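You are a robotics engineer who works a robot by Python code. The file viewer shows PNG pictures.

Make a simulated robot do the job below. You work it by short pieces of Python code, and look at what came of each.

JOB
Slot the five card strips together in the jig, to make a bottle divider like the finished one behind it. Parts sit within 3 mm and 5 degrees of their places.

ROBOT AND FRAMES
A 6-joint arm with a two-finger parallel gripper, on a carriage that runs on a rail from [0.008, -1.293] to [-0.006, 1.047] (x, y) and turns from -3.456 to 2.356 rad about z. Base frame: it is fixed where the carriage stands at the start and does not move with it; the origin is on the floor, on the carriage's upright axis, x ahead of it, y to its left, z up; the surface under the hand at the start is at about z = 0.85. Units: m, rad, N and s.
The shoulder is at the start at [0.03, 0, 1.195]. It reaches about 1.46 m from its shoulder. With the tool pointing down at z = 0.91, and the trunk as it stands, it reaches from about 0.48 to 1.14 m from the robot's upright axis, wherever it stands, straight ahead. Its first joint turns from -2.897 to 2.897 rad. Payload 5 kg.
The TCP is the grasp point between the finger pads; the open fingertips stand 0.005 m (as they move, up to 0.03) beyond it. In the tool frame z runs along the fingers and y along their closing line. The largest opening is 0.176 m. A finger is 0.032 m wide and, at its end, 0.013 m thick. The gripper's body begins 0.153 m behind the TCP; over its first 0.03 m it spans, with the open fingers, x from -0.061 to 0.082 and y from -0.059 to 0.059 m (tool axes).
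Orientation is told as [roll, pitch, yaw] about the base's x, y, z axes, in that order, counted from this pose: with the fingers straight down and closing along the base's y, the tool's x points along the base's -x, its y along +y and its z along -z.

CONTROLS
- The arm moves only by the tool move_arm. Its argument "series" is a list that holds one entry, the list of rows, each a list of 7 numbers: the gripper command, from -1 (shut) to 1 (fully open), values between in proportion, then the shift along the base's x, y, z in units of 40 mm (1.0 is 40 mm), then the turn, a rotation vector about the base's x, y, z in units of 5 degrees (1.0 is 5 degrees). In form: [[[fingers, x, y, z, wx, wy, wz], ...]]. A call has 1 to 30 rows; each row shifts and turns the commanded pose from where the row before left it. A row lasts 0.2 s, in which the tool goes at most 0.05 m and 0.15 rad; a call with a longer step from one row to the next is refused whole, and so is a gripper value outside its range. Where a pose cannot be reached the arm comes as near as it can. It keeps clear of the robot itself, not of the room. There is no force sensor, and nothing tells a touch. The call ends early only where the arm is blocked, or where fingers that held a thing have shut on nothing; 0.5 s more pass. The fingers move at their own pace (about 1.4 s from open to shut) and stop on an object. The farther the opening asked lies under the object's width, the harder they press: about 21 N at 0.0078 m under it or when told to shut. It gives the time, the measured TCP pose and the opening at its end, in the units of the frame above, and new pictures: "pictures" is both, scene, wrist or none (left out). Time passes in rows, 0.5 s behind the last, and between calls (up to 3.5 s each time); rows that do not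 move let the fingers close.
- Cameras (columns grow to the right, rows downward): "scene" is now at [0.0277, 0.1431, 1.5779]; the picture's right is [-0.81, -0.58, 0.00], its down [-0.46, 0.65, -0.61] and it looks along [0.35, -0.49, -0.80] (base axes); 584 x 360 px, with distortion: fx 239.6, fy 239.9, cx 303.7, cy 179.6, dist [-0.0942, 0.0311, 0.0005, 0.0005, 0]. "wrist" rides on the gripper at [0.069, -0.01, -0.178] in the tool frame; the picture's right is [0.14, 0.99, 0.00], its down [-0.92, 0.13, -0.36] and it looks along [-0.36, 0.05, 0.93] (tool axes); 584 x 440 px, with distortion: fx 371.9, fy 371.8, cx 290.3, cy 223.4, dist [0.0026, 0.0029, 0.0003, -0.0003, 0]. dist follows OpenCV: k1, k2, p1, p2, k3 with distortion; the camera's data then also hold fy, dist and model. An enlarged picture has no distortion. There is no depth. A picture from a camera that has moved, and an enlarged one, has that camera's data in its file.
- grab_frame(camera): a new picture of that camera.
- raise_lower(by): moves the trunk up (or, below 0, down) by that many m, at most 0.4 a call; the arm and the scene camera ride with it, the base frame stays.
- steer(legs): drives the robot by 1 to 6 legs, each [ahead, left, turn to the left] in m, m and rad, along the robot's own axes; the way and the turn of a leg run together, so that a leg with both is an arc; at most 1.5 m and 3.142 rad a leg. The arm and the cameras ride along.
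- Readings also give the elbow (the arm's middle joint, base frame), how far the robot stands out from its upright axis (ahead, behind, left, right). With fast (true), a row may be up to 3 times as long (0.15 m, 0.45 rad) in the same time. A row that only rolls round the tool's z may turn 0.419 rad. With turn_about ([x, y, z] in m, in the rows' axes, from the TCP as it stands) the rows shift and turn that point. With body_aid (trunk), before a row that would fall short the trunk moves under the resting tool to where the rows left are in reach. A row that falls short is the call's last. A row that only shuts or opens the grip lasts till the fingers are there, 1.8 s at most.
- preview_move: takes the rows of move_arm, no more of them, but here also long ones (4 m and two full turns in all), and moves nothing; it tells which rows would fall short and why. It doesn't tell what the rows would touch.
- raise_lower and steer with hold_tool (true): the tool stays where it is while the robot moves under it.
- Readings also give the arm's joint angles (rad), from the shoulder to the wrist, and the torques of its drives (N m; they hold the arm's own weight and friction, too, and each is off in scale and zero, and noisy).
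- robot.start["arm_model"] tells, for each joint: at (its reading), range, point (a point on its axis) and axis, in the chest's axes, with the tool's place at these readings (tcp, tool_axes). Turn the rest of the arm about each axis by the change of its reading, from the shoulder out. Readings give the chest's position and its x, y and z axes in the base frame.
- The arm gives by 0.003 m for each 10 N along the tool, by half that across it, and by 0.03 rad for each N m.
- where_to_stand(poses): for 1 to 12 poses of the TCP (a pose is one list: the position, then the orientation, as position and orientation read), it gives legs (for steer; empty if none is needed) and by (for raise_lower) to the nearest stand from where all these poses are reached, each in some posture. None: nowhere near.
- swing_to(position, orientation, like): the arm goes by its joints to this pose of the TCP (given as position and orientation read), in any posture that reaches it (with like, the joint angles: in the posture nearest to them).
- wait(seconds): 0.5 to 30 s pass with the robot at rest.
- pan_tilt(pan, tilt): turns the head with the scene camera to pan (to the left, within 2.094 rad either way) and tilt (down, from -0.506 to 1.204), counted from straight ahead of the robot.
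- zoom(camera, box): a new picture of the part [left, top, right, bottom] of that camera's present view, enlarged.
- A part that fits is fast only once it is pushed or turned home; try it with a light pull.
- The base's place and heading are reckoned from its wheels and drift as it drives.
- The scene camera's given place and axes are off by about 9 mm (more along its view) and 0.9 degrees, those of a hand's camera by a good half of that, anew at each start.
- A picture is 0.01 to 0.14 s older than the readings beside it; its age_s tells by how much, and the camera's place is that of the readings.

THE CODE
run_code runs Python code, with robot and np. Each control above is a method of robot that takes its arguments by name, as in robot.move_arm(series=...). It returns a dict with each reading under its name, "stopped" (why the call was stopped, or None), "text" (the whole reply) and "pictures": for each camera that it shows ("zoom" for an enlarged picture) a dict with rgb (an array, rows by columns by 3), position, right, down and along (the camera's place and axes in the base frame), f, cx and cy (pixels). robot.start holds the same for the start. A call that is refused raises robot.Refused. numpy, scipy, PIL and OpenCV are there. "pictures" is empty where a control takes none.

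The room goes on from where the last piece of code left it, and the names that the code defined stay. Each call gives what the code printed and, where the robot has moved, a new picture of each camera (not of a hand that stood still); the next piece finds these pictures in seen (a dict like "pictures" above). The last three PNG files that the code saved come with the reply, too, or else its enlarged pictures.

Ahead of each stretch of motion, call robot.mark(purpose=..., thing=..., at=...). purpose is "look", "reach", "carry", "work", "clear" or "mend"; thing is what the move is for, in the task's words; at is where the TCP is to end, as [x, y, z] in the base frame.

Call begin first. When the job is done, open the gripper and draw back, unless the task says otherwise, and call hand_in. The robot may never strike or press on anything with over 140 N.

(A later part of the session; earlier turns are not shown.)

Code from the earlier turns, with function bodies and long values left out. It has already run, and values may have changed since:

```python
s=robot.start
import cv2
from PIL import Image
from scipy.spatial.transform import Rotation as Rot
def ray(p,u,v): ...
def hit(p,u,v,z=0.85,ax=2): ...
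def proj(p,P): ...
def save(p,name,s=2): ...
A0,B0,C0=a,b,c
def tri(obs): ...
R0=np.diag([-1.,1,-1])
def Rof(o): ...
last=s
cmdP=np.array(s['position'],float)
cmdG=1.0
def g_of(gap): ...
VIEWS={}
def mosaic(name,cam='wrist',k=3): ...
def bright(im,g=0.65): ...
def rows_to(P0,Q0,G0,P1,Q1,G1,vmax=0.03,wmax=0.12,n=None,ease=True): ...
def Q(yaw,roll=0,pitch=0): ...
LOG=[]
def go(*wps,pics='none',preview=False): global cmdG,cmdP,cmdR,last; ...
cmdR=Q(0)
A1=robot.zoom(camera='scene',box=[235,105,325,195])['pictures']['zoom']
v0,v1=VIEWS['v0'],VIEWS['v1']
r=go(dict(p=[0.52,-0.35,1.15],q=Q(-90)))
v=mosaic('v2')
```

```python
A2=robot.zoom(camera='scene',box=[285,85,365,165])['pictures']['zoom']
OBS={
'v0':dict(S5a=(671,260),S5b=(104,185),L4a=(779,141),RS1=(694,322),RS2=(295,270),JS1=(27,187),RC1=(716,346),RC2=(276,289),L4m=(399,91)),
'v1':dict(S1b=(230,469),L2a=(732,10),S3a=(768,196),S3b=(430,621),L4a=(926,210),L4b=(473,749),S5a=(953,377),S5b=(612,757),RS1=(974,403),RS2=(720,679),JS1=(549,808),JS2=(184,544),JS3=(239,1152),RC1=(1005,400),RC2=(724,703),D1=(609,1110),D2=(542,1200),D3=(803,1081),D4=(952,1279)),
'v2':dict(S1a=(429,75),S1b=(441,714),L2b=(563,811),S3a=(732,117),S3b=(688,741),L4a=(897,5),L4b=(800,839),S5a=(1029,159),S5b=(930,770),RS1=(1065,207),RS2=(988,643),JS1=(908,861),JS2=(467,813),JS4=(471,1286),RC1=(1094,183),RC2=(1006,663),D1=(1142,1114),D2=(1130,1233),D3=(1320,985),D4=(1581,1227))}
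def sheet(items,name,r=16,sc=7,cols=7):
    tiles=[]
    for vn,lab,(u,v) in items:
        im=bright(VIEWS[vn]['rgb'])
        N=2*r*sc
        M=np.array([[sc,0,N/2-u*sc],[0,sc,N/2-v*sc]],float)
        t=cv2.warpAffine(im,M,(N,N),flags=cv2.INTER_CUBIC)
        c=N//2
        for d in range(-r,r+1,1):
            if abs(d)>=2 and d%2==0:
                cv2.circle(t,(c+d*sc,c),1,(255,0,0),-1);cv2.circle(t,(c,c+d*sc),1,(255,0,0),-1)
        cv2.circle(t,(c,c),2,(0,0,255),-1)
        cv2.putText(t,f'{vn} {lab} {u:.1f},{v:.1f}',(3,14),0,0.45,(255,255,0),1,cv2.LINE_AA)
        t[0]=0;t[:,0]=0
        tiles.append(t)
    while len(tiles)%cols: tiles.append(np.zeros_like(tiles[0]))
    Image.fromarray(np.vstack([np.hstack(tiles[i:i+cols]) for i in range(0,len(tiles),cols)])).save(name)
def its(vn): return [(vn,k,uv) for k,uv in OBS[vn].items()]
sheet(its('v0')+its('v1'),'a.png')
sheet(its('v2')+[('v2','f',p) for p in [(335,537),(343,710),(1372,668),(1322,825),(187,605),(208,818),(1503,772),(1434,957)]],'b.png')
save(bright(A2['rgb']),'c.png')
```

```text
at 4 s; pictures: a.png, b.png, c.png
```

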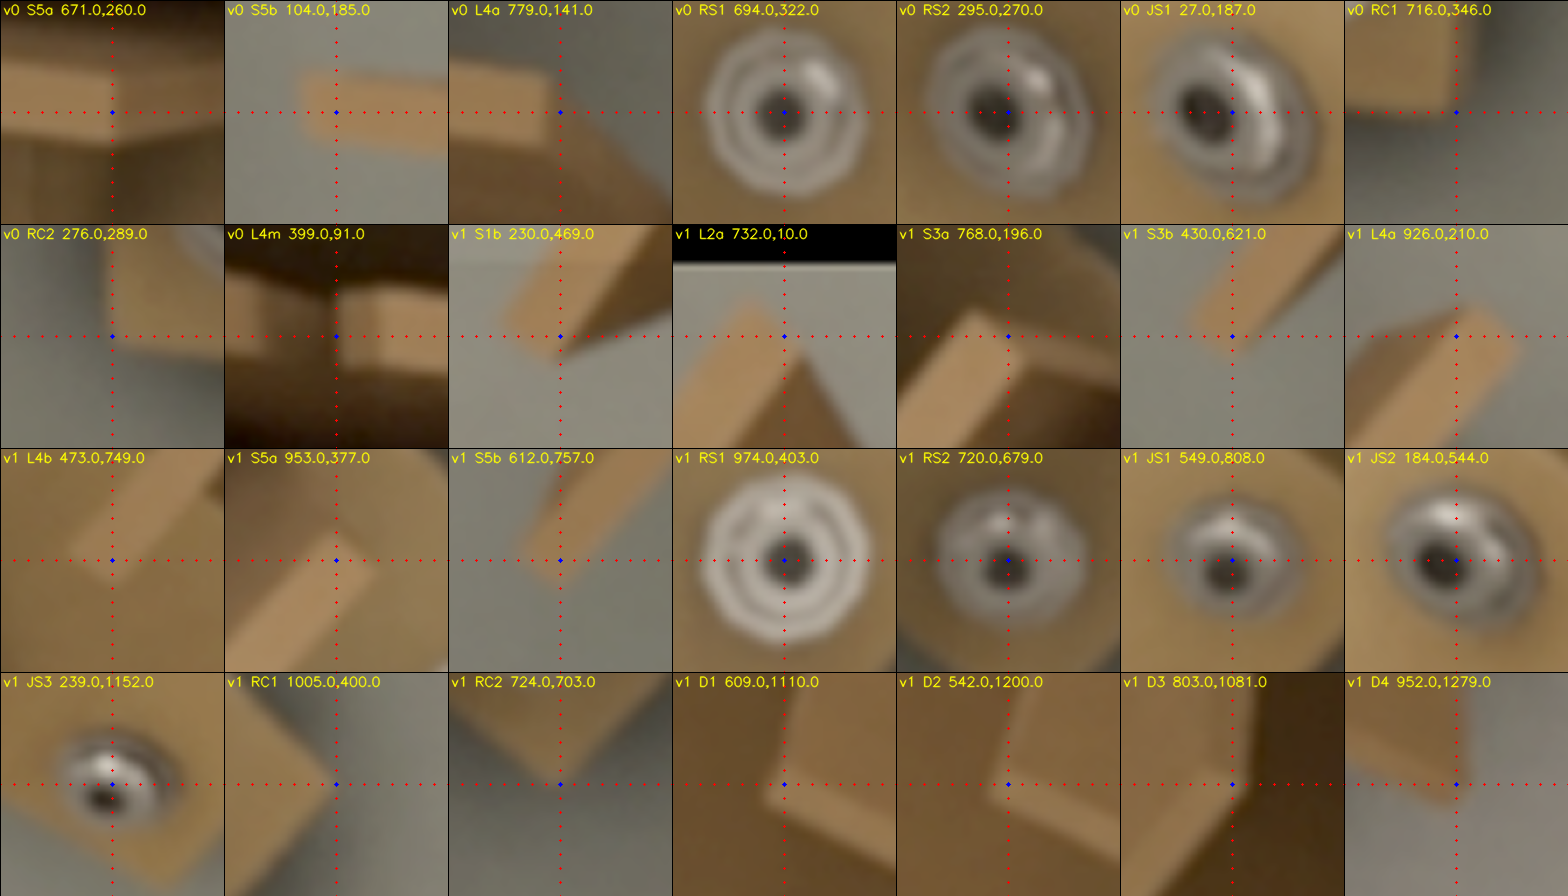

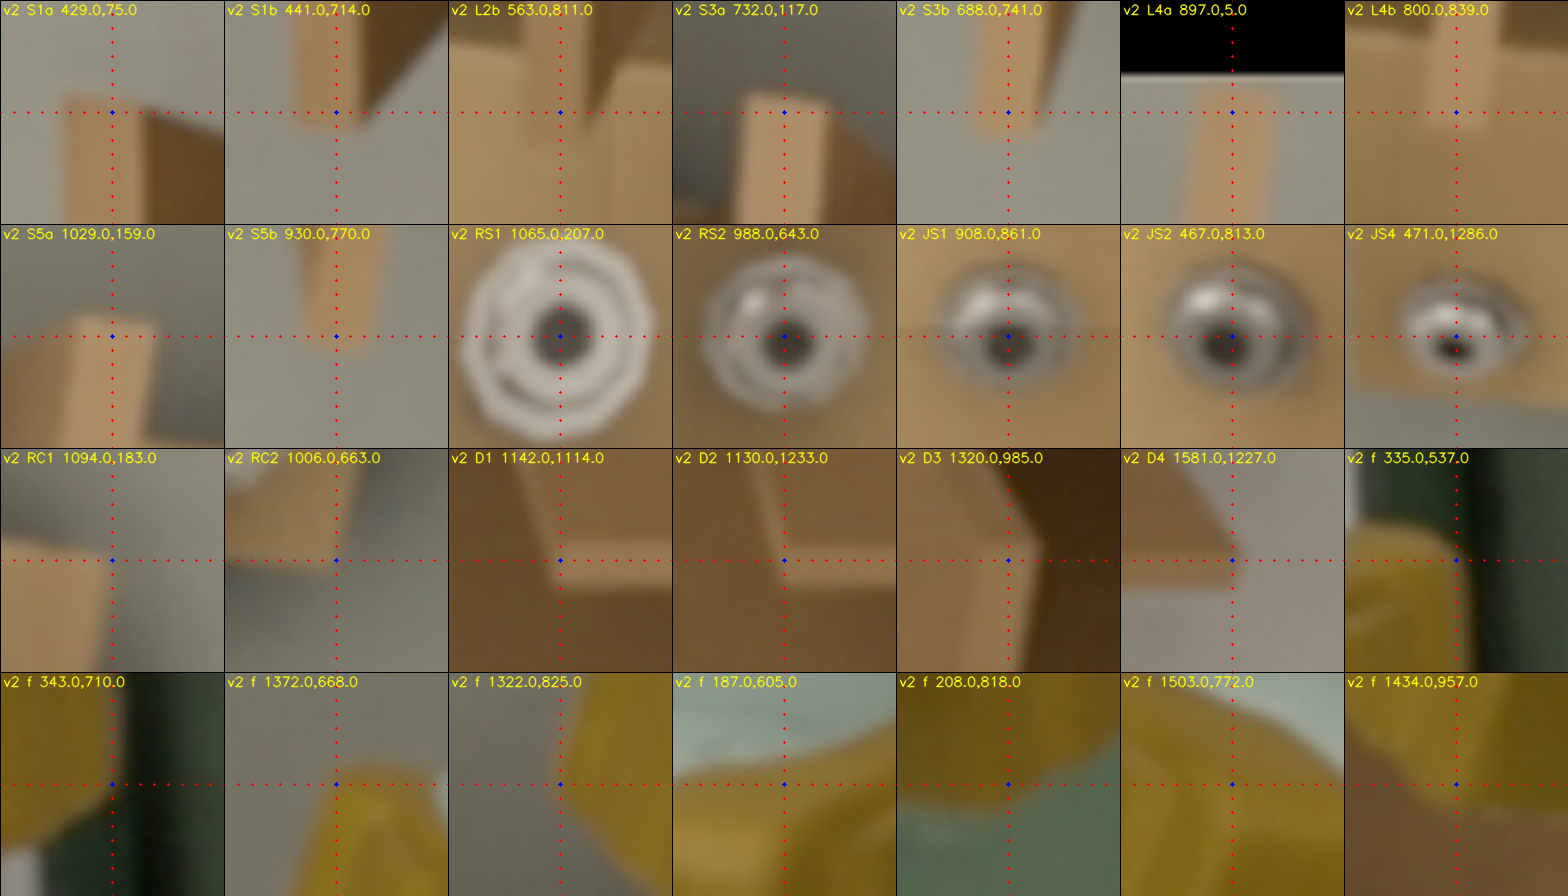

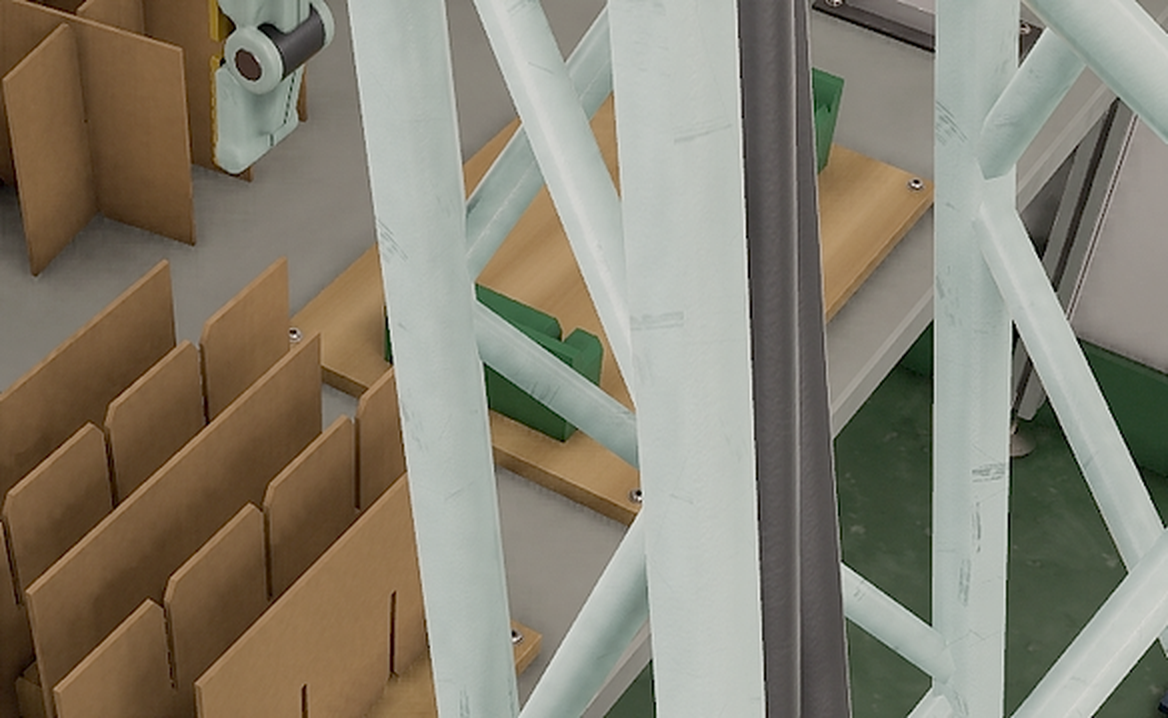

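```python
def corr(vn,**d):
    for k,(a,b) in d.items(): OBS[vn][k]=(OBS[vn][k][0]+a,OBS[vn][k][1]+b)
corr('v0',S5a=(.9,-.4),S5b=(-4.9,-1.7),L4a=(-1.6,-.3),RS1=(-.4,.1),RS2=(-2.3,.4),JS1=(-3.4,.1),RC1=(-.4,1.3),RC2=(-.6,1.1));del OBS['v0']['L4m']
corr('v1',S1b=(-4.7,1.1),L2a=(-1.3,-3.3),S3a=(-1.1,-1.1),S3b=(-2.9,1),L4a=(6,-2),L4b=(-2.7,1.4),S5a=(2.3,-1.3),S5b=(-2.6,2),RS1=(.7,.3),RS2=(-.1,1.3),JS1=(-.7,1.9),JS2=(-1.7,.9),JS3=(-1.3,2.1),RC1=(0,.3),RC2=(-.3,.4),D1=(-1.7,.1),D2=(-1.9,0),D3=(-.3,-.1),D4=(.9,1.9))
corr('v2',S1a=(-1.4,-2),S1b=(-1,2.1),L2b=(-.7,3.9),S3a=(.7,-2.1),S3b=(-.3,3.3),L4a=(.7,-3.1),L4b=(0,2.7),S5a=(.7,-2.3),S5b=(.6,2.1),RS1=(.6,0),RS2=(.6,1.1),JS1=(.1,1.4),JS2=(-.9,1.4),JS4=(-.3,1.9),RC1=(0,-.9),RC2=(0,1.6),D1=(-1.1,.6),D2=(0,.6),D3=(1,-2.4),D4=(1.1,1.3))
def camR(v): 
    M=np.stack([v['right'],v['down'],v['along']],1);U,_,Vt=np.linalg.svd(M);return U@Vt
tcs=[];rcs=[]
for n,v in VIEWS.items():
    Rt=Rof(v['ori']);tcs.append(Rt.T@(v['position']-v['tcp']));rcs.append(Rot.from_matrix(Rt.T@camR(v)).as_rotvec())
    print(n,tcs[-1]*1e3,rcs[-1]*1e3)
TC=np.mean(tcs,0);RC=Rot.from_rotvec(np.mean(rcs,0)).as_matrix()
from scipy.optimize import least_squares
FING=[((1,-1),(335,536)),((-1,-1),(344,711)),((1,1),(1372,667)),((-1,1),(1321,826))]
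SOBS=[(A1,dict(RS1=(313,427),JS1=(686,136),S5a=(307,291),S5b=(572,70),L4a=(326,372),L4b=(677,69),S3a=(449,369),S3b=(707,137),L2a=(474,455),S1a=(601,450),RS3=(678,637),RS4=(883,406))),
      (A2,dict(JS1=(294,333),JS2=(637,494),JS4=(916,183),L4b=(284,258),S5b=(166,260),RS4=(517,635)))]
def toolpose(v):
    Rt=camR(v)@RC.T
    return Rt,np.array(v['position'])-Rt@TC
def BA(usefing=True,usescene=True,sp=0.0004,sr=0.001,verbose=True):
    global HE,PTS,VD,SE
    vn=list(OBS)
    cnt={}
    for n in vn:
        for k,uv in OBS[n].items(): cnt.setdefault(k,[]).append((VIEWS[n],*uv))
    if usescene:
        for p,d in SOBS:
            for k,uv in d.items():
                if k in cnt: cnt[k].append((p,(uv[0]-.5)/2,(uv[1]-.5)/2))
    names=[k for k in cnt if len(cnt[k])>=2]
    X0=np.array([tri(cnt[k])[0] for k in names]);idx={k:i for i,k in enumerate(names)}
    TP={n:toolpose(VIEWS[n]) for n in vn}
    def unpack(x): return x[:6],x[6:12],x[12:15],x[15:15+6*len(vn)].reshape(-1,6),x[15+6*len(vn):].reshape(-1,3)
    def res(x,show=False):
        he,se,fg,vd,X=unpack(x);out=[he[:3]/0.004,he[3:]/0.008,se[:3]/0.009,se[3:]/0.015,fg/[0.0015,0.001,0.002],(vd/np.array([sp]*3+[sr]*3)).ravel()]
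        tc=TC+he[:3];Rc=Rot.from_rotvec(he[3:]).as_matrix()@RC
        for i,n in enumerate(vn):
            v=VIEWS[n];Rt,pt=TP[n];Rt=Rot.from_rotvec(vd[i,3:]).as_matrix()@Rt;pt=pt+vd[i,:3]
            ks=[k for k in OBS[n] if k in idx]
            if not ks: continue
            c=(X[[idx[k] for k in ks]]-(pt+Rt@tc))@(Rt@Rc)
            e=c[:,:2]/c[:,2:]*v['f']+[v['cx'],v['cy']]-np.array([OBS[n][k] for k in ks]);out.append(e.ravel()/0.6)
            if show: print(n,'rms %.2f'%np.sqrt((e**2).mean()),{k:np.round(a,1).tolist() for k,a in zip(ks,e) if abs(a).max()>1.2},np.round(vd[i]*1e3,2))
        if usescene:
            for p,d in SOBS:
                ks=[k for k in d if k in idx]
                c=(X[[idx[k] for k in ks]]-(p['position']+se[:3]))@(Rot.from_rotvec(se[3:]).as_matrix()@camR(p))
                e=c[:,:2]/c[:,2:]*p['f']+[p['cx'],p['cy']]-(np.array([d[k] for k in ks])-.5)/2;out.append(e.ravel()/1.0)
                if show: print('scene rms %.2f'%np.sqrt((e**2).mean()))
        if usefing:
            v=VIEWS['v2']
            F=np.array([[a*(0.015+fg[0]),b*(0.088+fg[1]),0.005+fg[2]] for (a,b),_ in FING]);c=(F-tc)@Rc
            e=c[:,:2]/c[:,2:]*v['f']+[v['cx'],v['cy']]-np.array([q for _,q in FING]);out.append(e.ravel()/2.0)
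            if show: print('fing',np.round(e,1).tolist(),fg*1e3)
        return np.concatenate(out)
    x0=np.concatenate([np.zeros(15+6*len(vn)),X0.ravel()])
    sol=least_squares(res,x0,x_scale=1e-3,loss='soft_l1',f_scale=2)
    he,se,fg,vd,X=unpack(sol.x);sd=np.sqrt(np.diag(np.linalg.inv(sol.jac.T@sol.jac)));sdX=unpack(sd)[4]
    HE=he;SE=se;PTS=dict(zip(names,X));VD=dict(zip(vn,vd))
    res(sol.x,True)
    print('he',he*1e3,'sd',np.round(sd[:6]*1e3,2),'se',se*1e3,'cost',sol.cost)
    if verbose:
        for k in sorted(names): print(k,PTS[k],np.round(sdX[idx[k]]*1e3,1))
BA(False,False,verbose=False);BA(True,False,verbose=False);BA()
```

```text
v0 [  70.1209  -10.3208 -179.1806] [-302.9268 -265.683  1413.7375]
v1 [  70.3004   -9.6309 -178.6707] [-303.7501 -263.6925 1414.1956]
v2 [  68.1665   -9.226  -177.9507] [-305.8604 -266.68   1414.2985]
v0 rms 1.04 {'S5b': [0.1, 1.7], 'JS1': [0.5, -3.1]} [ 0.35 -0.04 -1.01  0.42  0.39 -9.14]
v1 rms 2.21 {'S1b': [-6.4, 0.3], 'L4a': [1.6, 0.6], 'S5a': [0.1, 2.4], 'S5b': [-0.9, 5.8], 'RS1': [0.5, -1.7], 'RC1': [1.3, -2.4], 'D2': [3.0, 0.2], 'D3': [-7.4, -1.2], 'D4': [0.5, 1.9]} [ -1.32   0.56  -0.17  -2.49 -40.88   0.85]
v2 rms 1.73 {'S1b': [1.5, -1.3], 'L4a': [-4.1, 0.1], 'S5a': [-6.3, -0.5], 'S5b': [-2.1, -3.0], 'RS2': [1.9, 0.2], 'JS1': [0.7, 2.1], 'RC2': [2.5, 0.4], 'D2': [-1.2, 0.4], 'D3': [2.7, 0.1]} [ 0.41 -0.5   8.18 37.07  1.68  1.52]
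he [ 8.7779  3.0884 -5.4786  8.1213  1.486  -4.8477] sd [1.73 1.61 5.31 3.34 3.47 7.77] se [ 0. -0. -0.  0.  0.  0.] cost 392.12498648120936
v0 rms 1.12 {'S5b': [0.1, 1.9], 'JS1': [0.5, -3.4]} [ 0.51 -0.25 -0.76  0.15  0.29 -8.27]
v1 rms 2.13 {'S1b': [-6.4, 0.3], 'L4a': [1.7, 0.4], 'S5a': [0.0, 1.8], 'S5b': [-0.9, 4.9], 'RS1': [0.5, -1.6], 'RC1': [1.3, -2.2], 'D2': [3.0, 0.2], 'D3': [-7.3, -1.2], 'D4': [0.6, 2.3]} [ -4.4    1.66  -0.25  -1.86 -40.38   1.02]
v2 rms 1.80 {'S1b': [1.5, -1.3], 'L4a': [-4.1, 0.1], 'S5a': [-6.7, -0.5], 'S5b': [-2.3, -3.2], 'RS2': [2.0, 0.2], 'JS1': [0.7, 2.1], 'RC2': [2.6, 0.4], 'D2': [-1.2, 0.4], 'D3': [2.7, 0.1]} [ 0.4  -0.61  6.56 36.4   1.97  1.56]
fing [[1.1, 0.1], [-0.2, -1.4], [-0.7, 0.1], [0.4, 2.0]] [ 1.0218  1.4993 -1.1966]
he [ 3.9816  5.9079 -0.539  10.6299  3.1455 10.5915] sd [1.17 0.8  2.41 2.93 3.02 2.31] se [-0. -0.  0. -0.  0.  0.] cost 400.9481547235659
v0 rms 0.24 {} [-0.07 -0.09  0.32 -1.35  0.2   0.01]
v1 rms 21.54 {'D4': [-129.2, 1.3]} [ 0.13 -1.24  0.43  4.3  -1.02 -1.09]
v2 rms 0.57 {'JS1': [0.3, -1.4], 'JS2': [0.4, -1.2], 'D4': [0.5, -1.6]} [-0.07  2.59 -1.34 -1.87  0.93  1.44]
scene rms 0.41
scene rms 0.36
fing [[1.3, -0.2], [0.2, -0.6], [0.6, 0.9], [-0.2, 0.8]] [ 1.0872  1.521  -0.3593]
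he [  6.7349   1.6289   1.5912  -6.0946 -12.088    4.4075] sd [0.81 0.5  2.15 1.66 1.88 1.95] se [  6.3224  -0.8207   3.522   -7.2979  11.5938 -10.781 ] cost 492.83747071332436
D1 [ 0.6597 -0.5778  0.9915] [ 8.6 18.  20. ]
D2 [ 0.6672 -0.6351  0.9958] [ 6.5 15.3 14.4]
D3 [ 0.7203 -0.5187  0.9769] [ 7.5  9.3 13.2]
D4 [ 0.6145 -0.3752  1.2257] [3.4 3.5 4.4]
JS1 [ 0.5687 -0.55    0.871 ] [1.1 4.6 7.2]
JS2 [ 0.3617 -0.5508  0.8719] [1.9 4.1 6.5]
JS4 [ 0.3638 -0.8591  0.8722] [2.3 8.3 7. ]
L2a [ 0.4297 -0.2197  0.9886] [0.9 0.7 5. ]
L4a [ 0.5127 -0.2191  0.9885] [0.5 0.6 5. ]
L4b [ 0.5152 -0.4759  0.9885] [0.6 3.2 5.3]
RC1 [ 0.5958 -0.2484  0.8655] [1.2 0.9 6.4]
RC2 [ 0.5973 -0.4459  0.8682] [1.3 3.2 7.2]
RS1 [ 0.5857 -0.2585  0.8716] [1.1 1.  6.3]
RS2 [ 0.5875 -0.4364  0.8711] [1.2 3.1 7.1]
S1a [ 0.3896 -0.2525  0.9875] [1.3 0.9 4.9]
S1b [ 0.3905 -0.4451  0.9862] [1.8 3.4 6.3]
S3a [ 0.4717 -0.2517  0.9875] [0.6 0.9 5. ]
S3b [ 0.4734 -0.4445  0.9865] [0.7 2.8 5.2]
S5a [ 0.5542 -0.2511  0.9892] [0.7 0.8 5. ]
S5b [ 0.5561 -0.4423  0.9899] [0.8 2.9 5.4]
at 4 s; pictures: none, as the robot has not moved
```

```python
del OBS['v1']['D4']
CM={'v0':(np.array([0.611,-0.1777,1.22]),Q(0)),'v1':(LOG[0][0],LOG[0][1]),'v2':(LOG[1][0],LOG[1][1])}
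for n,v in VIEWS.items():
    Rt=CM[n][1].as_matrix()@R0
    print(n,Rt.T@(v['position']-CM[n][0])*1e3,Rot.from_matrix(Rt.T@camR(v)).as_rotvec()*1e3)
AM=s['arm_model']
def fk(r):
    Rm=np.eye(3);t=np.zeros(3)
    for q,q0,p,a in zip(r['joint angles'],AM['at'],AM['point'],AM['axis']):
        a=np.array(a);p=np.array(p)
        if not a.any(): continue
        Ri=Rot.from_rotvec(a/np.linalg.norm(a)*(q-q0)).as_matrix();t=t+Rm@(p-Ri@p);Rm=Rm@Ri
    C=np.array(r['chest axes']).T
    return C@Rm@np.array(AM['tool_axes']).T,C@(Rm@np.array(AM['tcp'])+t)+r['chest position']
for n,r in zip(['v0','v1','v2'],[s,LOG[0][2],LOG[1][2]]):
    Rt,pt=fk(r);v=VIEWS[n]
    print('fk',pt,Rt.T@(v['position']-pt)*1e3,Rot.from_matrix(Rt.T@camR(v)).as_rotvec()*1e3)
BA(False,False,verbose=False);BA(True,False,verbose=False);BA()
```

```text
v0 [  71.1   -9.8 -178.6] [-304.4618 -265.8022 1413.7877]
v1 [  70.9223  -10.2797 -179.2   ] [-307.5411 -263.428  1415.5125]
v2 [  67.9  -10.2 -180.3] [-306.6736 -264.6845 1415.9473]
fk [ 0.6099 -0.1777  1.2195] [  70.4591   -9.709  -178.9127] [-305.5958 -268.122  1413.5083]
fk [ 0.5496 -0.2946  1.1952] [  70.3955   -9.8303 -179.0126] [-305.856  -265.0967 1414.1321]
fk [ 0.5213 -0.3508  1.1508] [  68.5447  -11.049  -179.5671] [-303.9376 -266.1097 1414.9872]
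v0 rms 0.19 {} [-0.21  0.11  0.04  0.14  0.51  0.12]
v1 rms 0.20 {} [ 0.24 -0.54  0.28 -0.72 -0.75 -1.19]
v2 rms 0.15 {} [-0.03  0.37 -0.33  0.33  0.31  0.85]
he [ 4.5164  1.8128  0.03   -2.5859 -7.2399  7.3403] sd [1.07 0.92 4.   1.53 2.05 8.11] se [ 0. -0.  0. -0. -0.  0.] cost 8.928035075030541
v0 rms 0.22 {} [ 0.1  -0.    0.07 -0.03  0.27  0.33]
v1 rms 0.21 {} [ 0.09 -0.57  0.31 -0.7  -0.5  -1.1 ]
v2 rms 0.15 {} [-0.19  0.58 -0.4   0.39  0.24  0.96]
fing [[1.1, -0.4], [-0.1, -1.1], [0.5, 0.5], [0.2, 0.9]] [ 0.7965  0.0461 -0.8873]
he [ 4.6852  2.7599  3.749  -2.1216 -7.998   5.8889] sd [0.77 0.46 2.2  1.44 1.89 1.95] se [ 0.  0.  0. -0. -0.  0.] cost 11.042733221586618
v0 rms 0.23 {} [ 0.06 -0.05  0.15 -0.15  0.3   0.04]
v1 rms 0.21 {} [ 0.16 -0.63  0.18 -0.62 -0.65 -0.89]
v2 rms 0.17 {} [-0.22  0.72 -0.36  0.39  0.31  1.29]
scene rms 0.36
scene rms 0.33
fing [[1.3, -0.6], [-0.1, -1.2], [0.6, 0.7], [0.2, 1.1]] [ 0.8195  0.1823 -0.6554]
he [ 4.7314  2.6573  3.6721 -2.318  -7.5719  5.4207] sd [0.69 0.44 2.13 1.4  1.6  1.92] se [ -1.0642   4.0044   4.1995  -6.2996  10.4539 -12.8222] cost 15.111224661269631
D1 [ 0.669  -0.6002  0.9654] [10.3 21.7 24.4]
D2 [ 0.6792 -0.6665  0.9648] [ 8.9 21.2 20. ]
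D3 [ 0.7258 -0.5278  0.9631] [ 6.   7.5 10.8]
JS1 [ 0.5685 -0.5556  0.8618] [1.  3.6 6. ]
JS2 [ 0.3582 -0.5569  0.8624] [1.6 3.1 5.4]
JS4 [ 0.3602 -0.8689  0.8609] [2.1 6.7 5.9]
L2a [ 0.4283 -0.2203  0.9805] [0.7 0.5 4.1]
L4a [ 0.5125 -0.2198  0.9803] [0.5 0.4 4. ]
L4b [ 0.5148 -0.4814  0.9796] [0.6 2.4 4.4]
RC1 [ 0.5958 -0.2495  0.8597] [1.  0.7 5.1]
RC2 [ 0.5973 -0.4492  0.8607] [1.1 2.5 5.9]
RS1 [ 0.5859 -0.2597  0.8639] [0.9 0.7 5.1]
RS2 [ 0.5874 -0.4396  0.8636] [1.  2.4 5.8]
S1a [ 0.3868 -0.2539  0.9799] [1.  0.6 4.1]
S1b [ 0.3888 -0.4484  0.9809] [1.6 2.6 5.3]
S3a [ 0.4707 -0.2529  0.9793] [0.5 0.6 4.1]
S3b [ 0.4724 -0.4494  0.978 ] [0.6 2.1 4.4]
S5a [ 0.5548 -0.2525  0.9804] [0.6 0.6 4.1]
S5b [ 0.5566 -0.4473  0.9808] [0.7 2.2 4.5]
at 4 s; pictures: none, as the robot has not moved
```

```python
for n,r in zip(['v0','v1','v2'],[s,LOG[0][2],LOG[1][2]]): VIEWS[n]['r']=r;VIEWS[n]['cmd']=CM[n]
_m=mosaic
def snap(name,k=3,out='m.png'):
    v=_m(name,k=k);v['r']=last;v['cmd']=(cmdP.copy(),cmdR)
    if out: save(bright(v['rgb']),out,1)
    return v
r=go(dict(p=[0.5136,-0.3505,1.04],q=Q(-89.5),gap=0.026,n=8))
v=snap('v3')
A3=robot.zoom(camera='scene',box=[235,75,315,155])['pictures']['zoom'];save(bright(A3['rgb']),'a.png')
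```

```text
rows 8 stopped None pos [0.516, -0.3519, 1.0397] err mm [ 2.4 -1.4 -0.3] ori [-0.004, 0.003, -1.565] err mrad [ 3.   4.  -2.9] gap 0.0262
  joints [0.627, 0.456, 0.0, 2.164, 0.002, 0.525, 0.937] tq [1.31, -35.4, 2.54, -11.48, 0.15, -0.23, -0.46] chest [0.0009, -0.0005, 1.194]
at 6 s; pictures: scene, wrist, m.png, a.png
```

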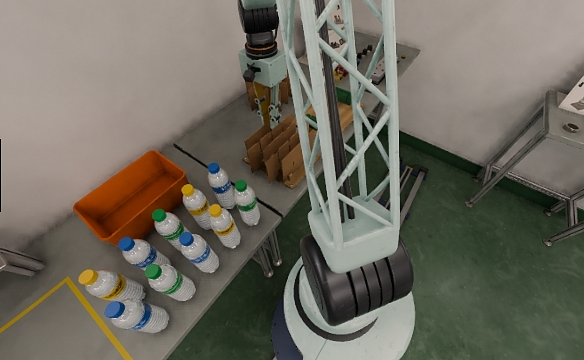

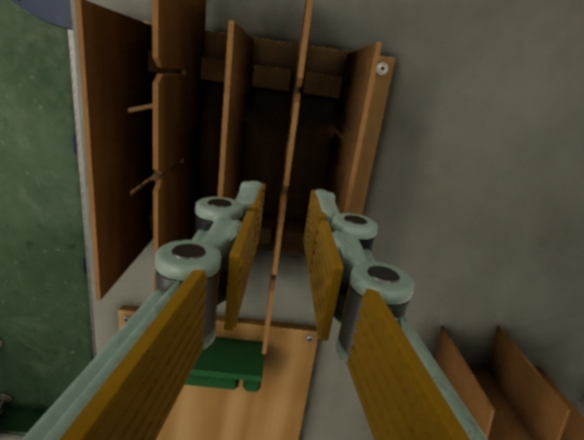

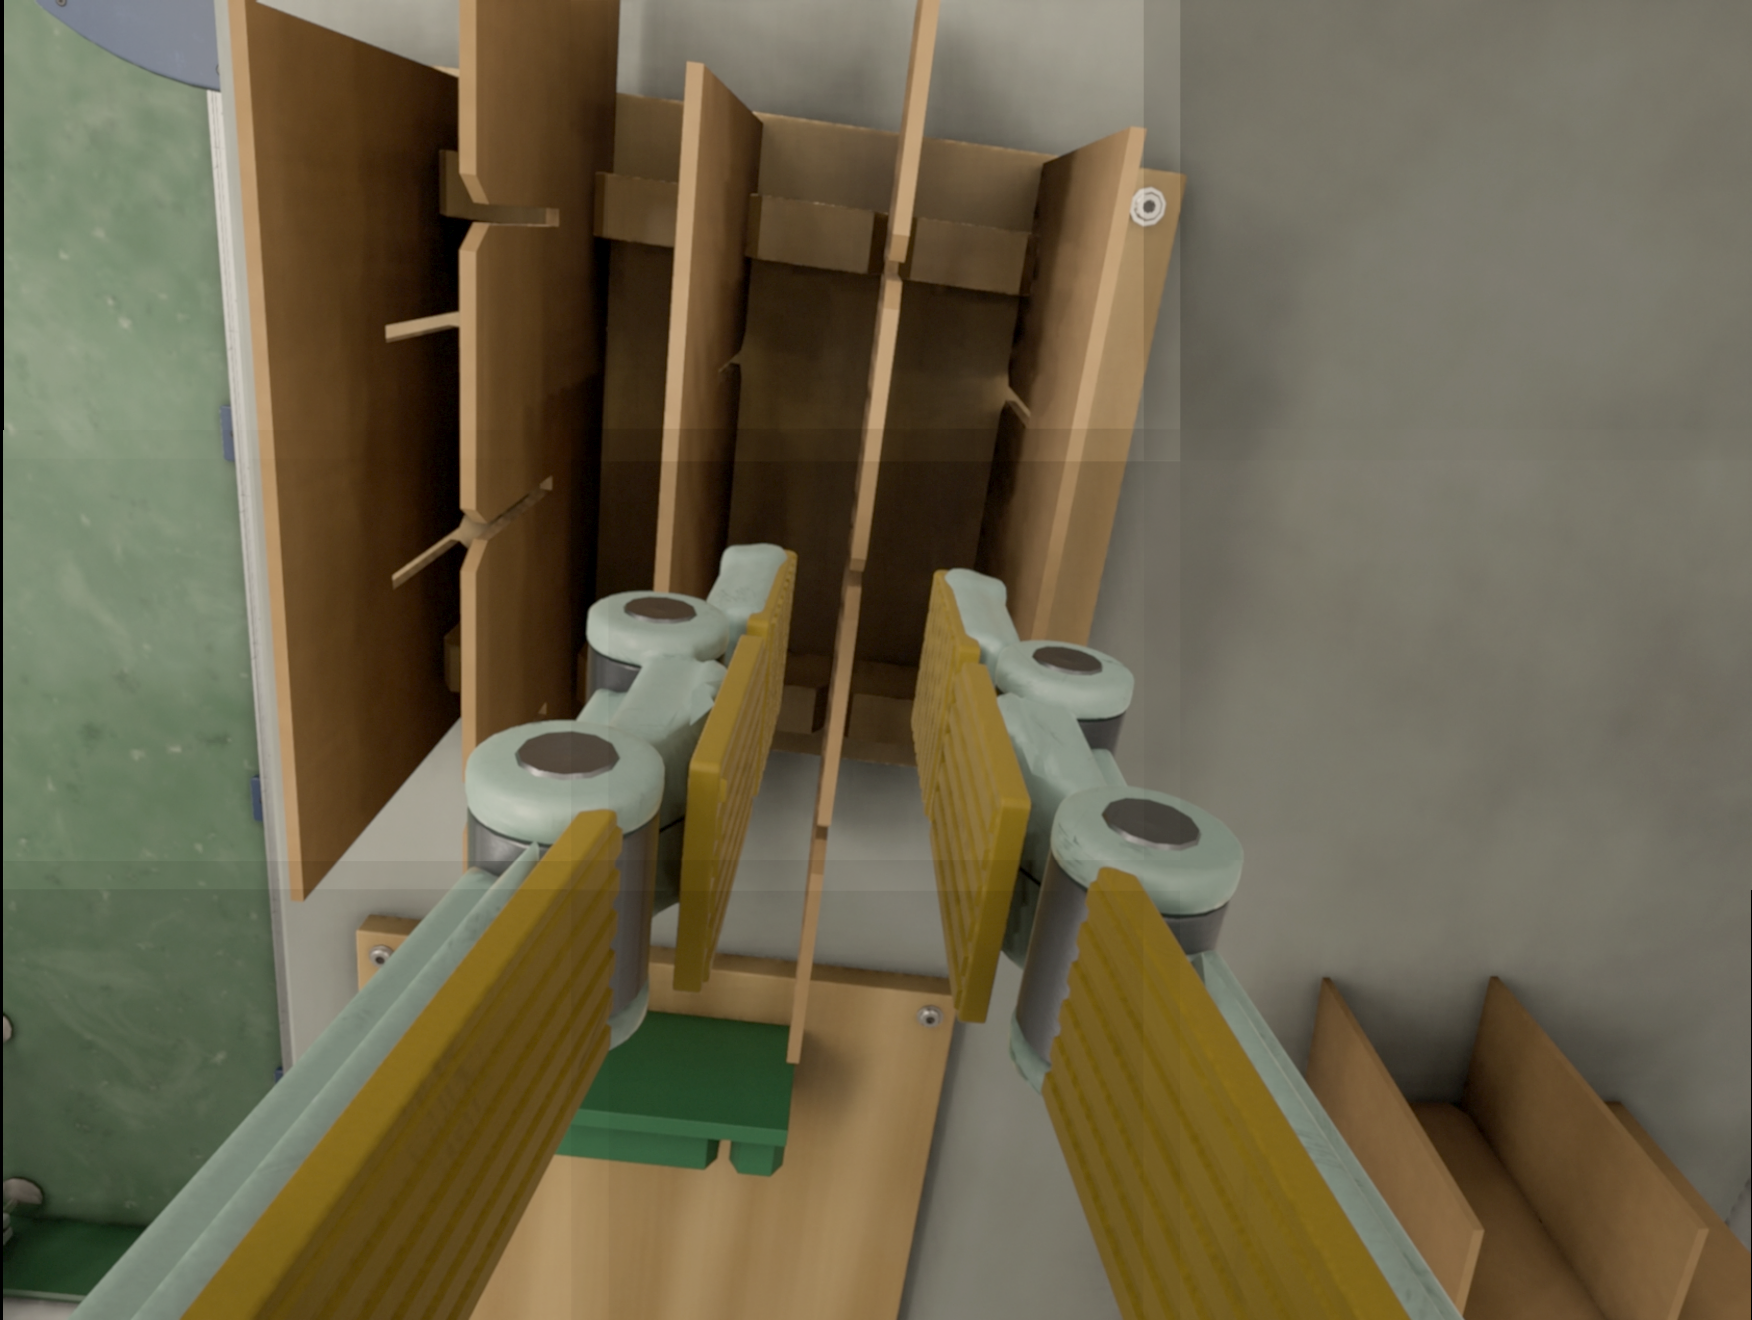

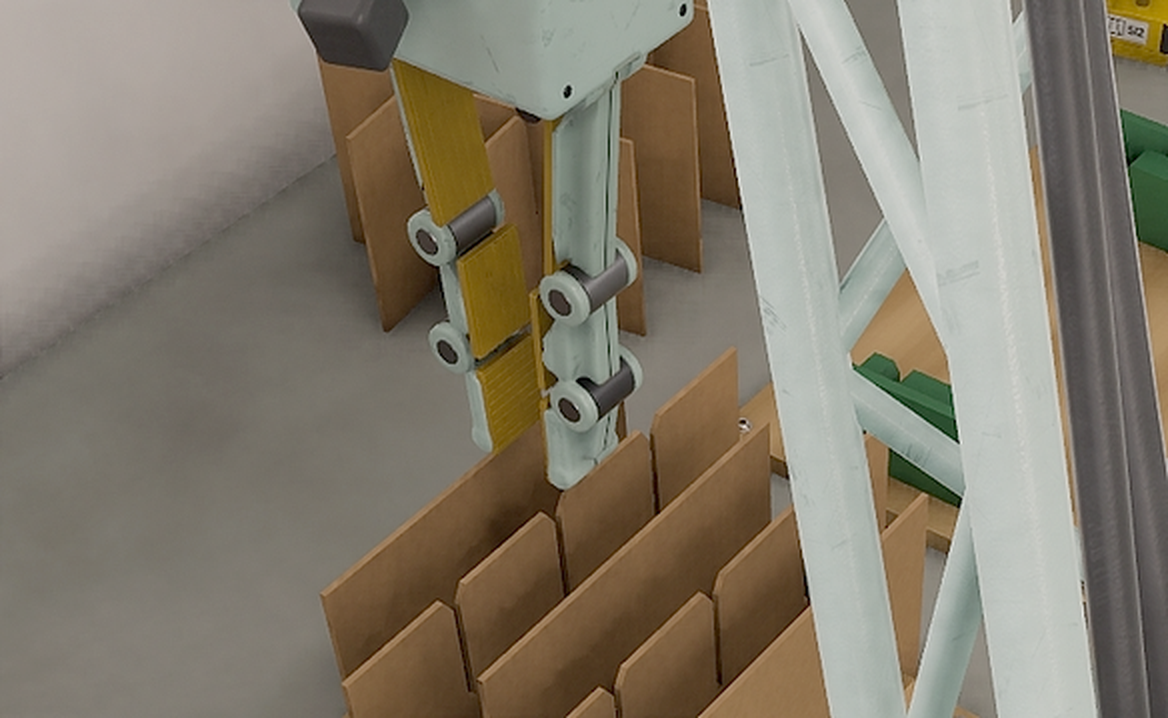

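```python
OBS['v3']=dict(S1b=(298,899),S3a=(695,63),S5a=(1137,128),L4b=(793,1062),RS1=(1149,206),JS1=(930,1019),JS2=(380,958),RC1=(1187,175),D3=(1478,1232),
  L2s1=(551,216),L2s2=(546,484),W1=(786,1134),W2=(786,1144),L4c1=(900,236),L4c2=(890,308),L4c3=(859,558),L4c5=(824,824))
OBS['v2'].update(L2s1=(621,218),L2s2=(614,416),W1=(794,937),W2=(793,948),W3=(546,908),W4=(545,920),W5=(802,871),W6=(575,847),L4c1=(872,231),L4c2=(865,281),L4c3=(845,458),L4c5=(822,656))
OBS['v1'].update(W1=(416,816),W2=(405,826),W5=(455,767))
OBS['v0'].update(L4c1=(607,120),L4c2=(577,116),L4c3=(405,90),L4c5=(204,63))
sheet(its('v3')+its('v2')[20:]+its('v1')[18:]+its('v0')[8:],'a.png')
def poses(n):
    v=VIEWS[n];P,Qq=v['cmd'];Rc=Qq.as_matrix()@R0
    for lab,(Rt,pt) in dict(read=(Rof(v['ori']),v['tcp']),fk=fk(v['r']),cam=toolpose(v)).items():
        print(n,lab,np.round((pt-P)*1e3,1),np.round(Rot.from_matrix(Rt@Rc.T).as_rotvec()*1e3,1))
for n in VIEWS: poses(n)
for i in range(3):
    p=robot.grab_frame(camera='wrist')['pictures']['wrist'];print(p['position'],p['along'])
```

```text
v0 read [-0.8  0.7 -0.5] [ 1. -1.  0.]
v0 fk [-1.1  0.  -0.5] [0.6 2.3 0.1]
v0 cam [-1.5 -0.1  0. ] [-0.1 -0.5  0.2]
v1 read [-0.3  0.1  0.7] [ 0.1 -3.6 -1.1]
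v1 fk [-0.4  0.4  0.2] [ 1.5 -1.8 -1. ]
v1 cam [-0.7  1.1  0.7] [ 1.6 -3.4 -0.9]
v2 read [-0.7 -0.1  2.3] [ 1.  -2.  -1.2]
v2 fk [ 1.3 -0.8  0.8] [-0.6 -2.9 -0.6]
v2 cam [-0.2 -1.8  1.8] [-0.9 -2.4 -1.6]
v3 read [ 2.4 -1.4 -0.3] [ 3.   4.  -2.9]
v3 fk [ 2.3 -1.  -1.1] [ 2.8  2.4 -3.5]
v3 cam [ 1.2 -0.9  0. ] [ 2.1  3.2 -4.1]
[ 0.5053 -0.2823  1.2188] [ 0.0483 -0.3563 -0.9331]
[ 0.5053 -0.2823  1.2188] [ 0.0483 -0.3563 -0.9331]
[ 0.5053 -0.2823  1.2188] [ 0.0483 -0.3563 -0.9331]
at 6 s; pictures: a.png
```

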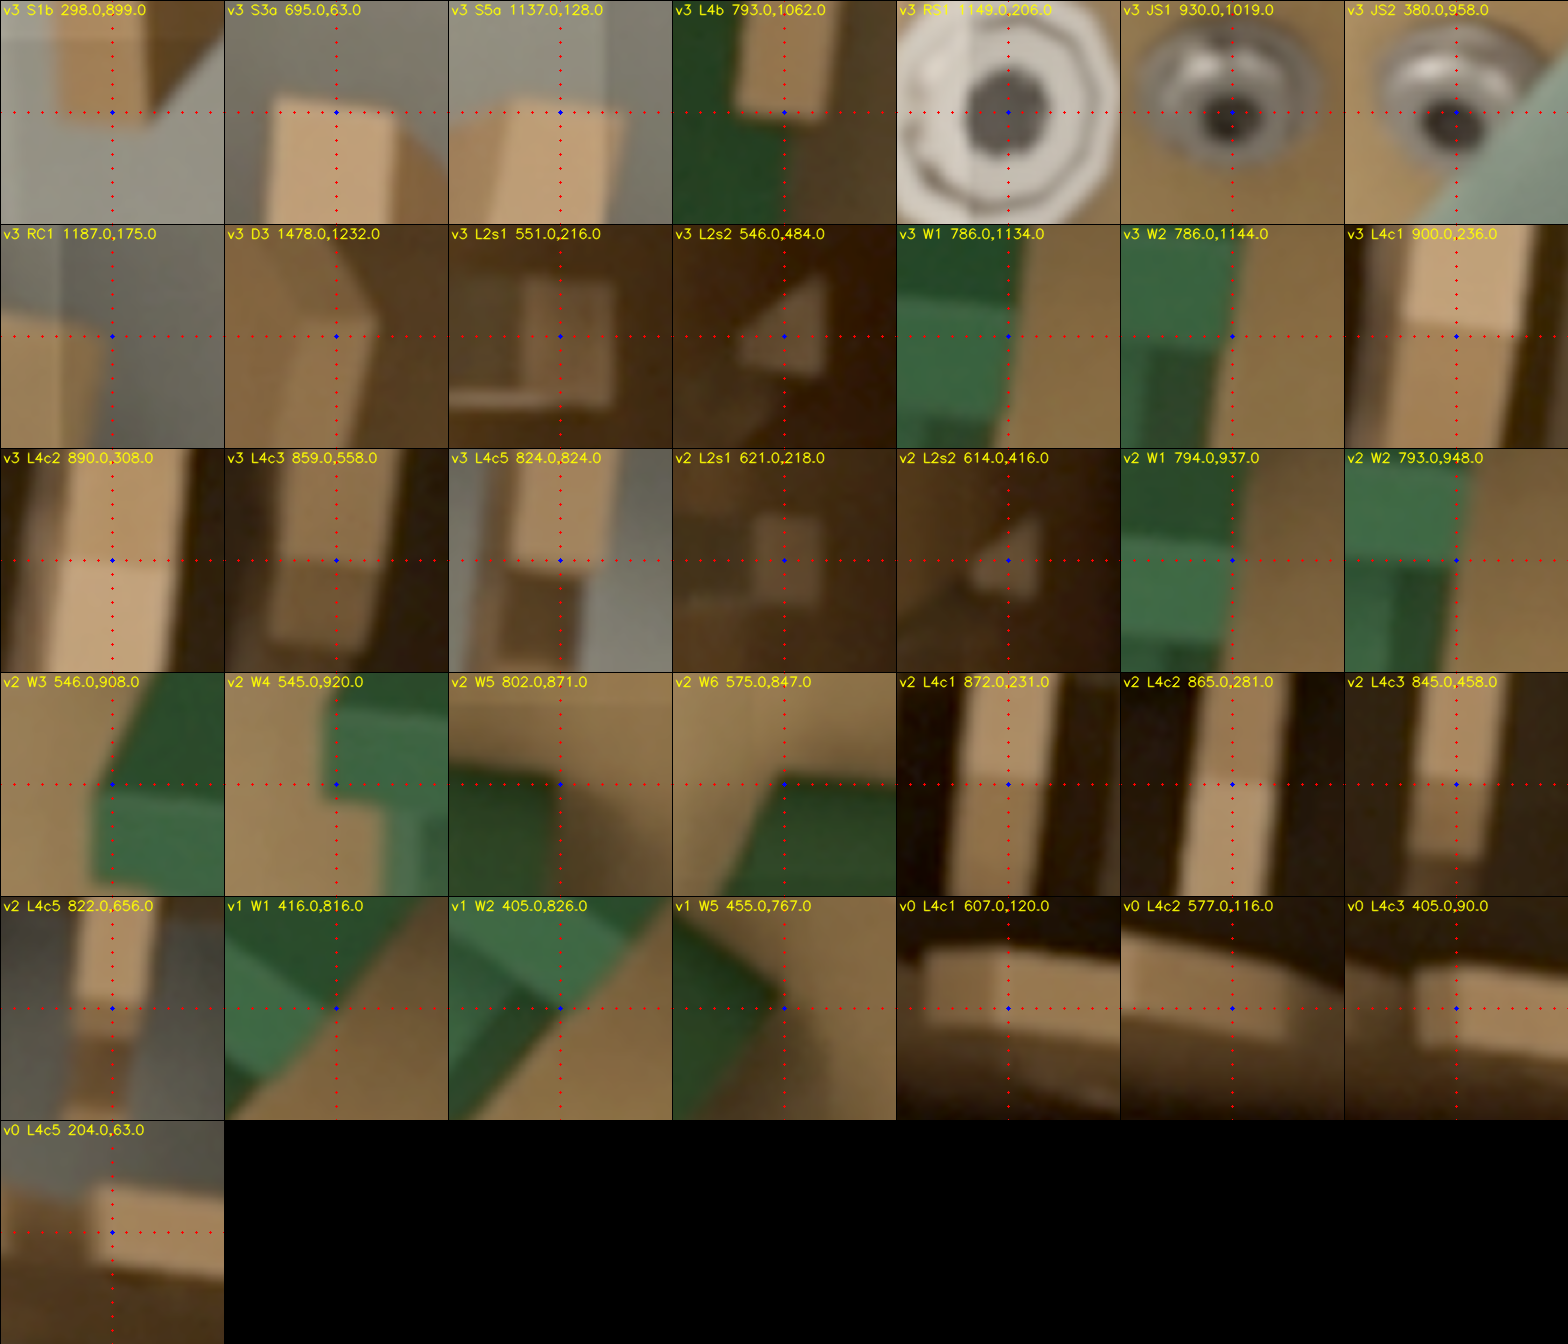

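```python
corr('v3',S1b=(-1.3,1.9),S3a=(0,-1.6),S5a=(1.3,-1),L4b=(-.7,1.1),RS1=(-.2,0),JS1=(-.4,.8),JS2=(-.6,1.7),RC1=(-.7,-1.1),D3=(1,-2.6),L2s1=(1.1,1),W1=(1,-3.6),W2=(-1.3,2),L4c1=(.7,-1.4),L4c2=(.7,1.1),L4c3=(-.7,.7))
corr('v2',L2s1=(.4,0),W1=(.3,-2),W2=(0,.7),W3=(-2.3,1.3),W4=(-2.1,2),W5=(-.3,-1.3),W6=(-.9,-1.7),L4c1=(0,-.7),L4c2=(.5,0),L4c3=(-.2,-.7),L4c5=(0,-1.1))
corr('v1',W1=(0,.3),W2=(.7,.3),W5=(.3,-1.6));corr('v0',L4c1=(-1.6,-2.7))
for n,k in [('v3','L2s2'),('v2','L2s2'),('v3','L4c5'),('v0','L4c2'),('v0','L4c5')]: del OBS[n][k]
# nominal mount from all estimates
tcs=[];rcs=[]
for n,v in VIEWS.items():
    for Rt,pt in [(Rof(v['ori']),v['tcp']),fk(v['r'])]:
        tcs.append(Rt.T@(v['position']-pt));rcs.append(Rot.from_matrix(Rt.T@camR(v)).as_rotvec())
print(np.mean(tcs,0),np.mean(rcs,0))
TC=np.array([0.0694,-0.0100,-0.1784]);RC=Rot.from_rotvec(np.mean(rcs,0)).as_matrix()
def campose_tool(v):
    Rt=camR(v)@RC.T
    return Rt,np.array(v['position'])-Rt@TC
def toolpose(v):
    L=[(Rof(v['ori']),v['tcp']),fk(v['r']),campose_tool(v)]
    return Rot.from_matrix([a for a,b in L]).mean().as_matrix(),np.mean([b for a,b in L],0)
BA(sp=0.00035,sr=0.0007)
def cal(n):
    v=VIEWS[n];Rt,pt=toolpose(v);d=VD.get(n,np.zeros(6));Rt=Rot.from_rotvec(d[3:]).as_matrix()@Rt;pt=pt+d[:3]
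    Rc=Rt@Rot.from_rotvec(HE[3:]).as_matrix()@RC
    return dict(rgb=v['rgb'],position=pt+Rt@(TC+HE[:3]),right=Rc[:,0],down=Rc[:,1],along=Rc[:,2],f=v['f'],cx=v['cx'],cy=v['cy'],Rt=Rt,pt=pt)
def cals(p):
    Rc=Rot.from_rotvec(SE[3:]).as_matrix()@camR(p);q=dict(p);q.update(position=p['position']+SE[:3],right=Rc[:,0],down=Rc[:,1],along=Rc[:,2]);return q
def perr(n):
    c=cal(n);P,Qq=VIEWS[n]['cmd'];print(n,'true-cmd',np.round((c['pt']-P)*1e3,1),np.round(Rot.from_matrix(c['Rt']@(Qq.as_matrix()@R0).T).as_rotvec()*1e3,1))
for n in VIEWS: perr(n)
```

```text
[ 0.0697 -0.0102 -0.179 ] [-0.3047 -0.266   1.4143]
v0 rms 0.26 {} [ 0.05 -0.26  0.22 -0.51  0.17  0.04]
v1 rms 0.24 {} [ 0.42 -0.01  0.08  0.16 -0.7  -0.5 ]
v2 rms 0.19 {} [-0.12 -0.02 -0.29 -0.35  0.23  1.06]
v3 rms 0.11 {} [-0.32  0.3  -0.03  0.33  0.08 -0.18]
scene rms 0.37
scene rms 0.34
fing [[1.4, -0.9], [0.0, -1.6], [0.7, 1.2], [0.1, 1.5]] [ 0.8219  0.1841 -0.5777]
he [ 4.9832  2.9988  3.5915 -1.6975 -7.5566  4.5009] sd [0.53 0.35 2.01 1.02 1.17 1.76] se [ -0.8799   2.9957   3.2065  -7.0991   9.9562 -10.9444] cost 18.650735827899382
D1 [ 0.6693 -0.5991  0.9661] [ 9.7 20.4 22.9]
D2 [ 0.6794 -0.6651  0.9658] [ 8.3 19.6 18.5]
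D3 [ 0.7234 -0.5239  0.9681] [1.  1.4 2.6]
JS1 [ 0.5688 -0.5543  0.8637] [0.6 1.7 3.2]
JS2 [ 0.3592 -0.5561  0.8638] [0.9 1.4 3. ]
JS4 [ 0.3616 -0.8666  0.8629] [1.5 3.7 3.7]
L2a [ 0.4288 -0.2203  0.9811] [0.5 0.4 2.8]
L2s1 [ 0.429  -0.2851  0.9174] [1.1 0.4 5. ]
L4a [ 0.5128 -0.2198  0.9808] [0.3 0.3 2.6]
L4b [ 0.5154 -0.4804  0.9811] [0.4 1.1 2.6]
L4c1 [ 0.5136 -0.2773  0.981 ] [0.3 0.4 2.8]
L4c2 [ 0.5136 -0.2913  0.9801] [0.3 0.6 9.3]
L4c3 [ 0.5141 -0.3431  0.9812] [0.3 0.7 3. ]
RC1 [ 0.5959 -0.2494  0.8597] [0.5 0.4 2.9]
RC2 [ 0.5975 -0.4486  0.8617] [0.7 1.5 3.8]
RS1 [ 0.586  -0.2595  0.8646] [0.5 0.5 2.9]
RS2 [ 0.5877 -0.439   0.8645] [0.6 1.4 3.8]
S1a [ 0.3874 -0.2539  0.9805] [0.7 0.4 2.7]
S1b [ 0.3894 -0.4482  0.9812] [0.6 0.9 2.5]
S3a [ 0.4711 -0.2529  0.9798] [0.3 0.4 2.6]
S3b [ 0.473  -0.4487  0.979 ] [0.5 1.2 2.9]
S5a [ 0.5551 -0.2523  0.9811] [0.4 0.4 2.6]
S5b [ 0.5569 -0.4465  0.9819] [0.5 1.1 2.8]
W1 [ 0.5187 -0.5649  0.9171] [0.6 1.7 3. ]
W2 [ 0.5186 -0.5736  0.9153] [0.6 1.8 3. ]
W5 [ 0.5186 -0.558   0.8752] [ 0.7  9.3 14.9]
v0 true-cmd [-1.1  0.1 -0. ] [-0.   0.7  0.3]
v1 true-cmd [-0.   0.6  0.7] [ 1.4 -3.5 -1.4]
v2 true-cmd [ 0.1 -0.8  1.4] [-0.3 -2.2  0.1]
v3 true-cmd [ 1.7 -0.7 -0.4] [ 3.2  3.3 -3.6]
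at 6 s; pictures: none, as the robot has not moved
```

```python
def ik(P,Qq,r):
    q0=np.array(r['joint angles']);ii=[0,1,3,4,5,6];Rg=Qq.as_matrix()@R0
    def f(x):
        q=q0.copy();q[ii]=x;Rt,pt=fk({**r,'joint angles':q});return np.r_[pt-P,Rot.from_matrix(Rt@Rg.T).as_rotvec()]
    q=q0.copy();q[ii]=least_squares(f,q0[ii]).x;return q
def jerr():
    prev=np.array(s['joint angles'])
    for P,Qq,r in LOG:
        q=ik(P,Qq,r);print(P,'move',np.round((q-prev)*1e3).astype(int),'err',np.round((np.array(r['joint angles'])-q)*1e3,1));prev=q
r=go(dict(p=[0.5130,-0.3497,0.978],q=Q(-89.35),gap=0.016,v=0.02))
v=snap('v4');poses('v4');jerr()
```

```text
rows 5 stopped None pos [0.5125, -0.349, 0.9793] err mm [-0.5  0.7  1.3] ori [-0.001, -0.003, -1.556] err mrad [-3.   1.   3.5] gap 0.0162
  joints [0.625, 0.541, 0.0, 2.203, -0.003, 0.398, 0.934] tq [1.39, -36.34, 2.83, -9.24, 0.1, -0.46, -0.53] chest [0.0006, -0.0003, 1.1941]
v4 read [-0.5  0.7  1.3] [-3.   1.   3.5]
v4 fk [ 1.2 -0.   0.5] [-0.9  1.   3.4]
v4 cam [ 0.4 -0.2  0.8] [-1.9  0.4  3.4]
[ 0.55  -0.295  1.195] move [219  10   0  48   0 -60 741] err [ 1.  -1.2  0.   1.4  3.  -1.  -2. ]
[ 0.52 -0.35  1.15] move [105  51   0  40   0 -91 506] err [ 0.4 -0.1  0.  -2.1  1.7 -0.5 -1.1]
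[ 0.5136 -0.3505  1.04  ] move [   7  130    0  101    0 -231  -16] err [-0.4  5.1  0.  -7.2  1.7  5.6  2.4]
[ 0.513  -0.3497  0.978 ] move [  -1   90    0   34    0 -124   -2] err [-1.9  0.1  0.  -2.7 -3.4  2.9  1.7]
at 8 s; pictures: scene, wrist, m.png
```

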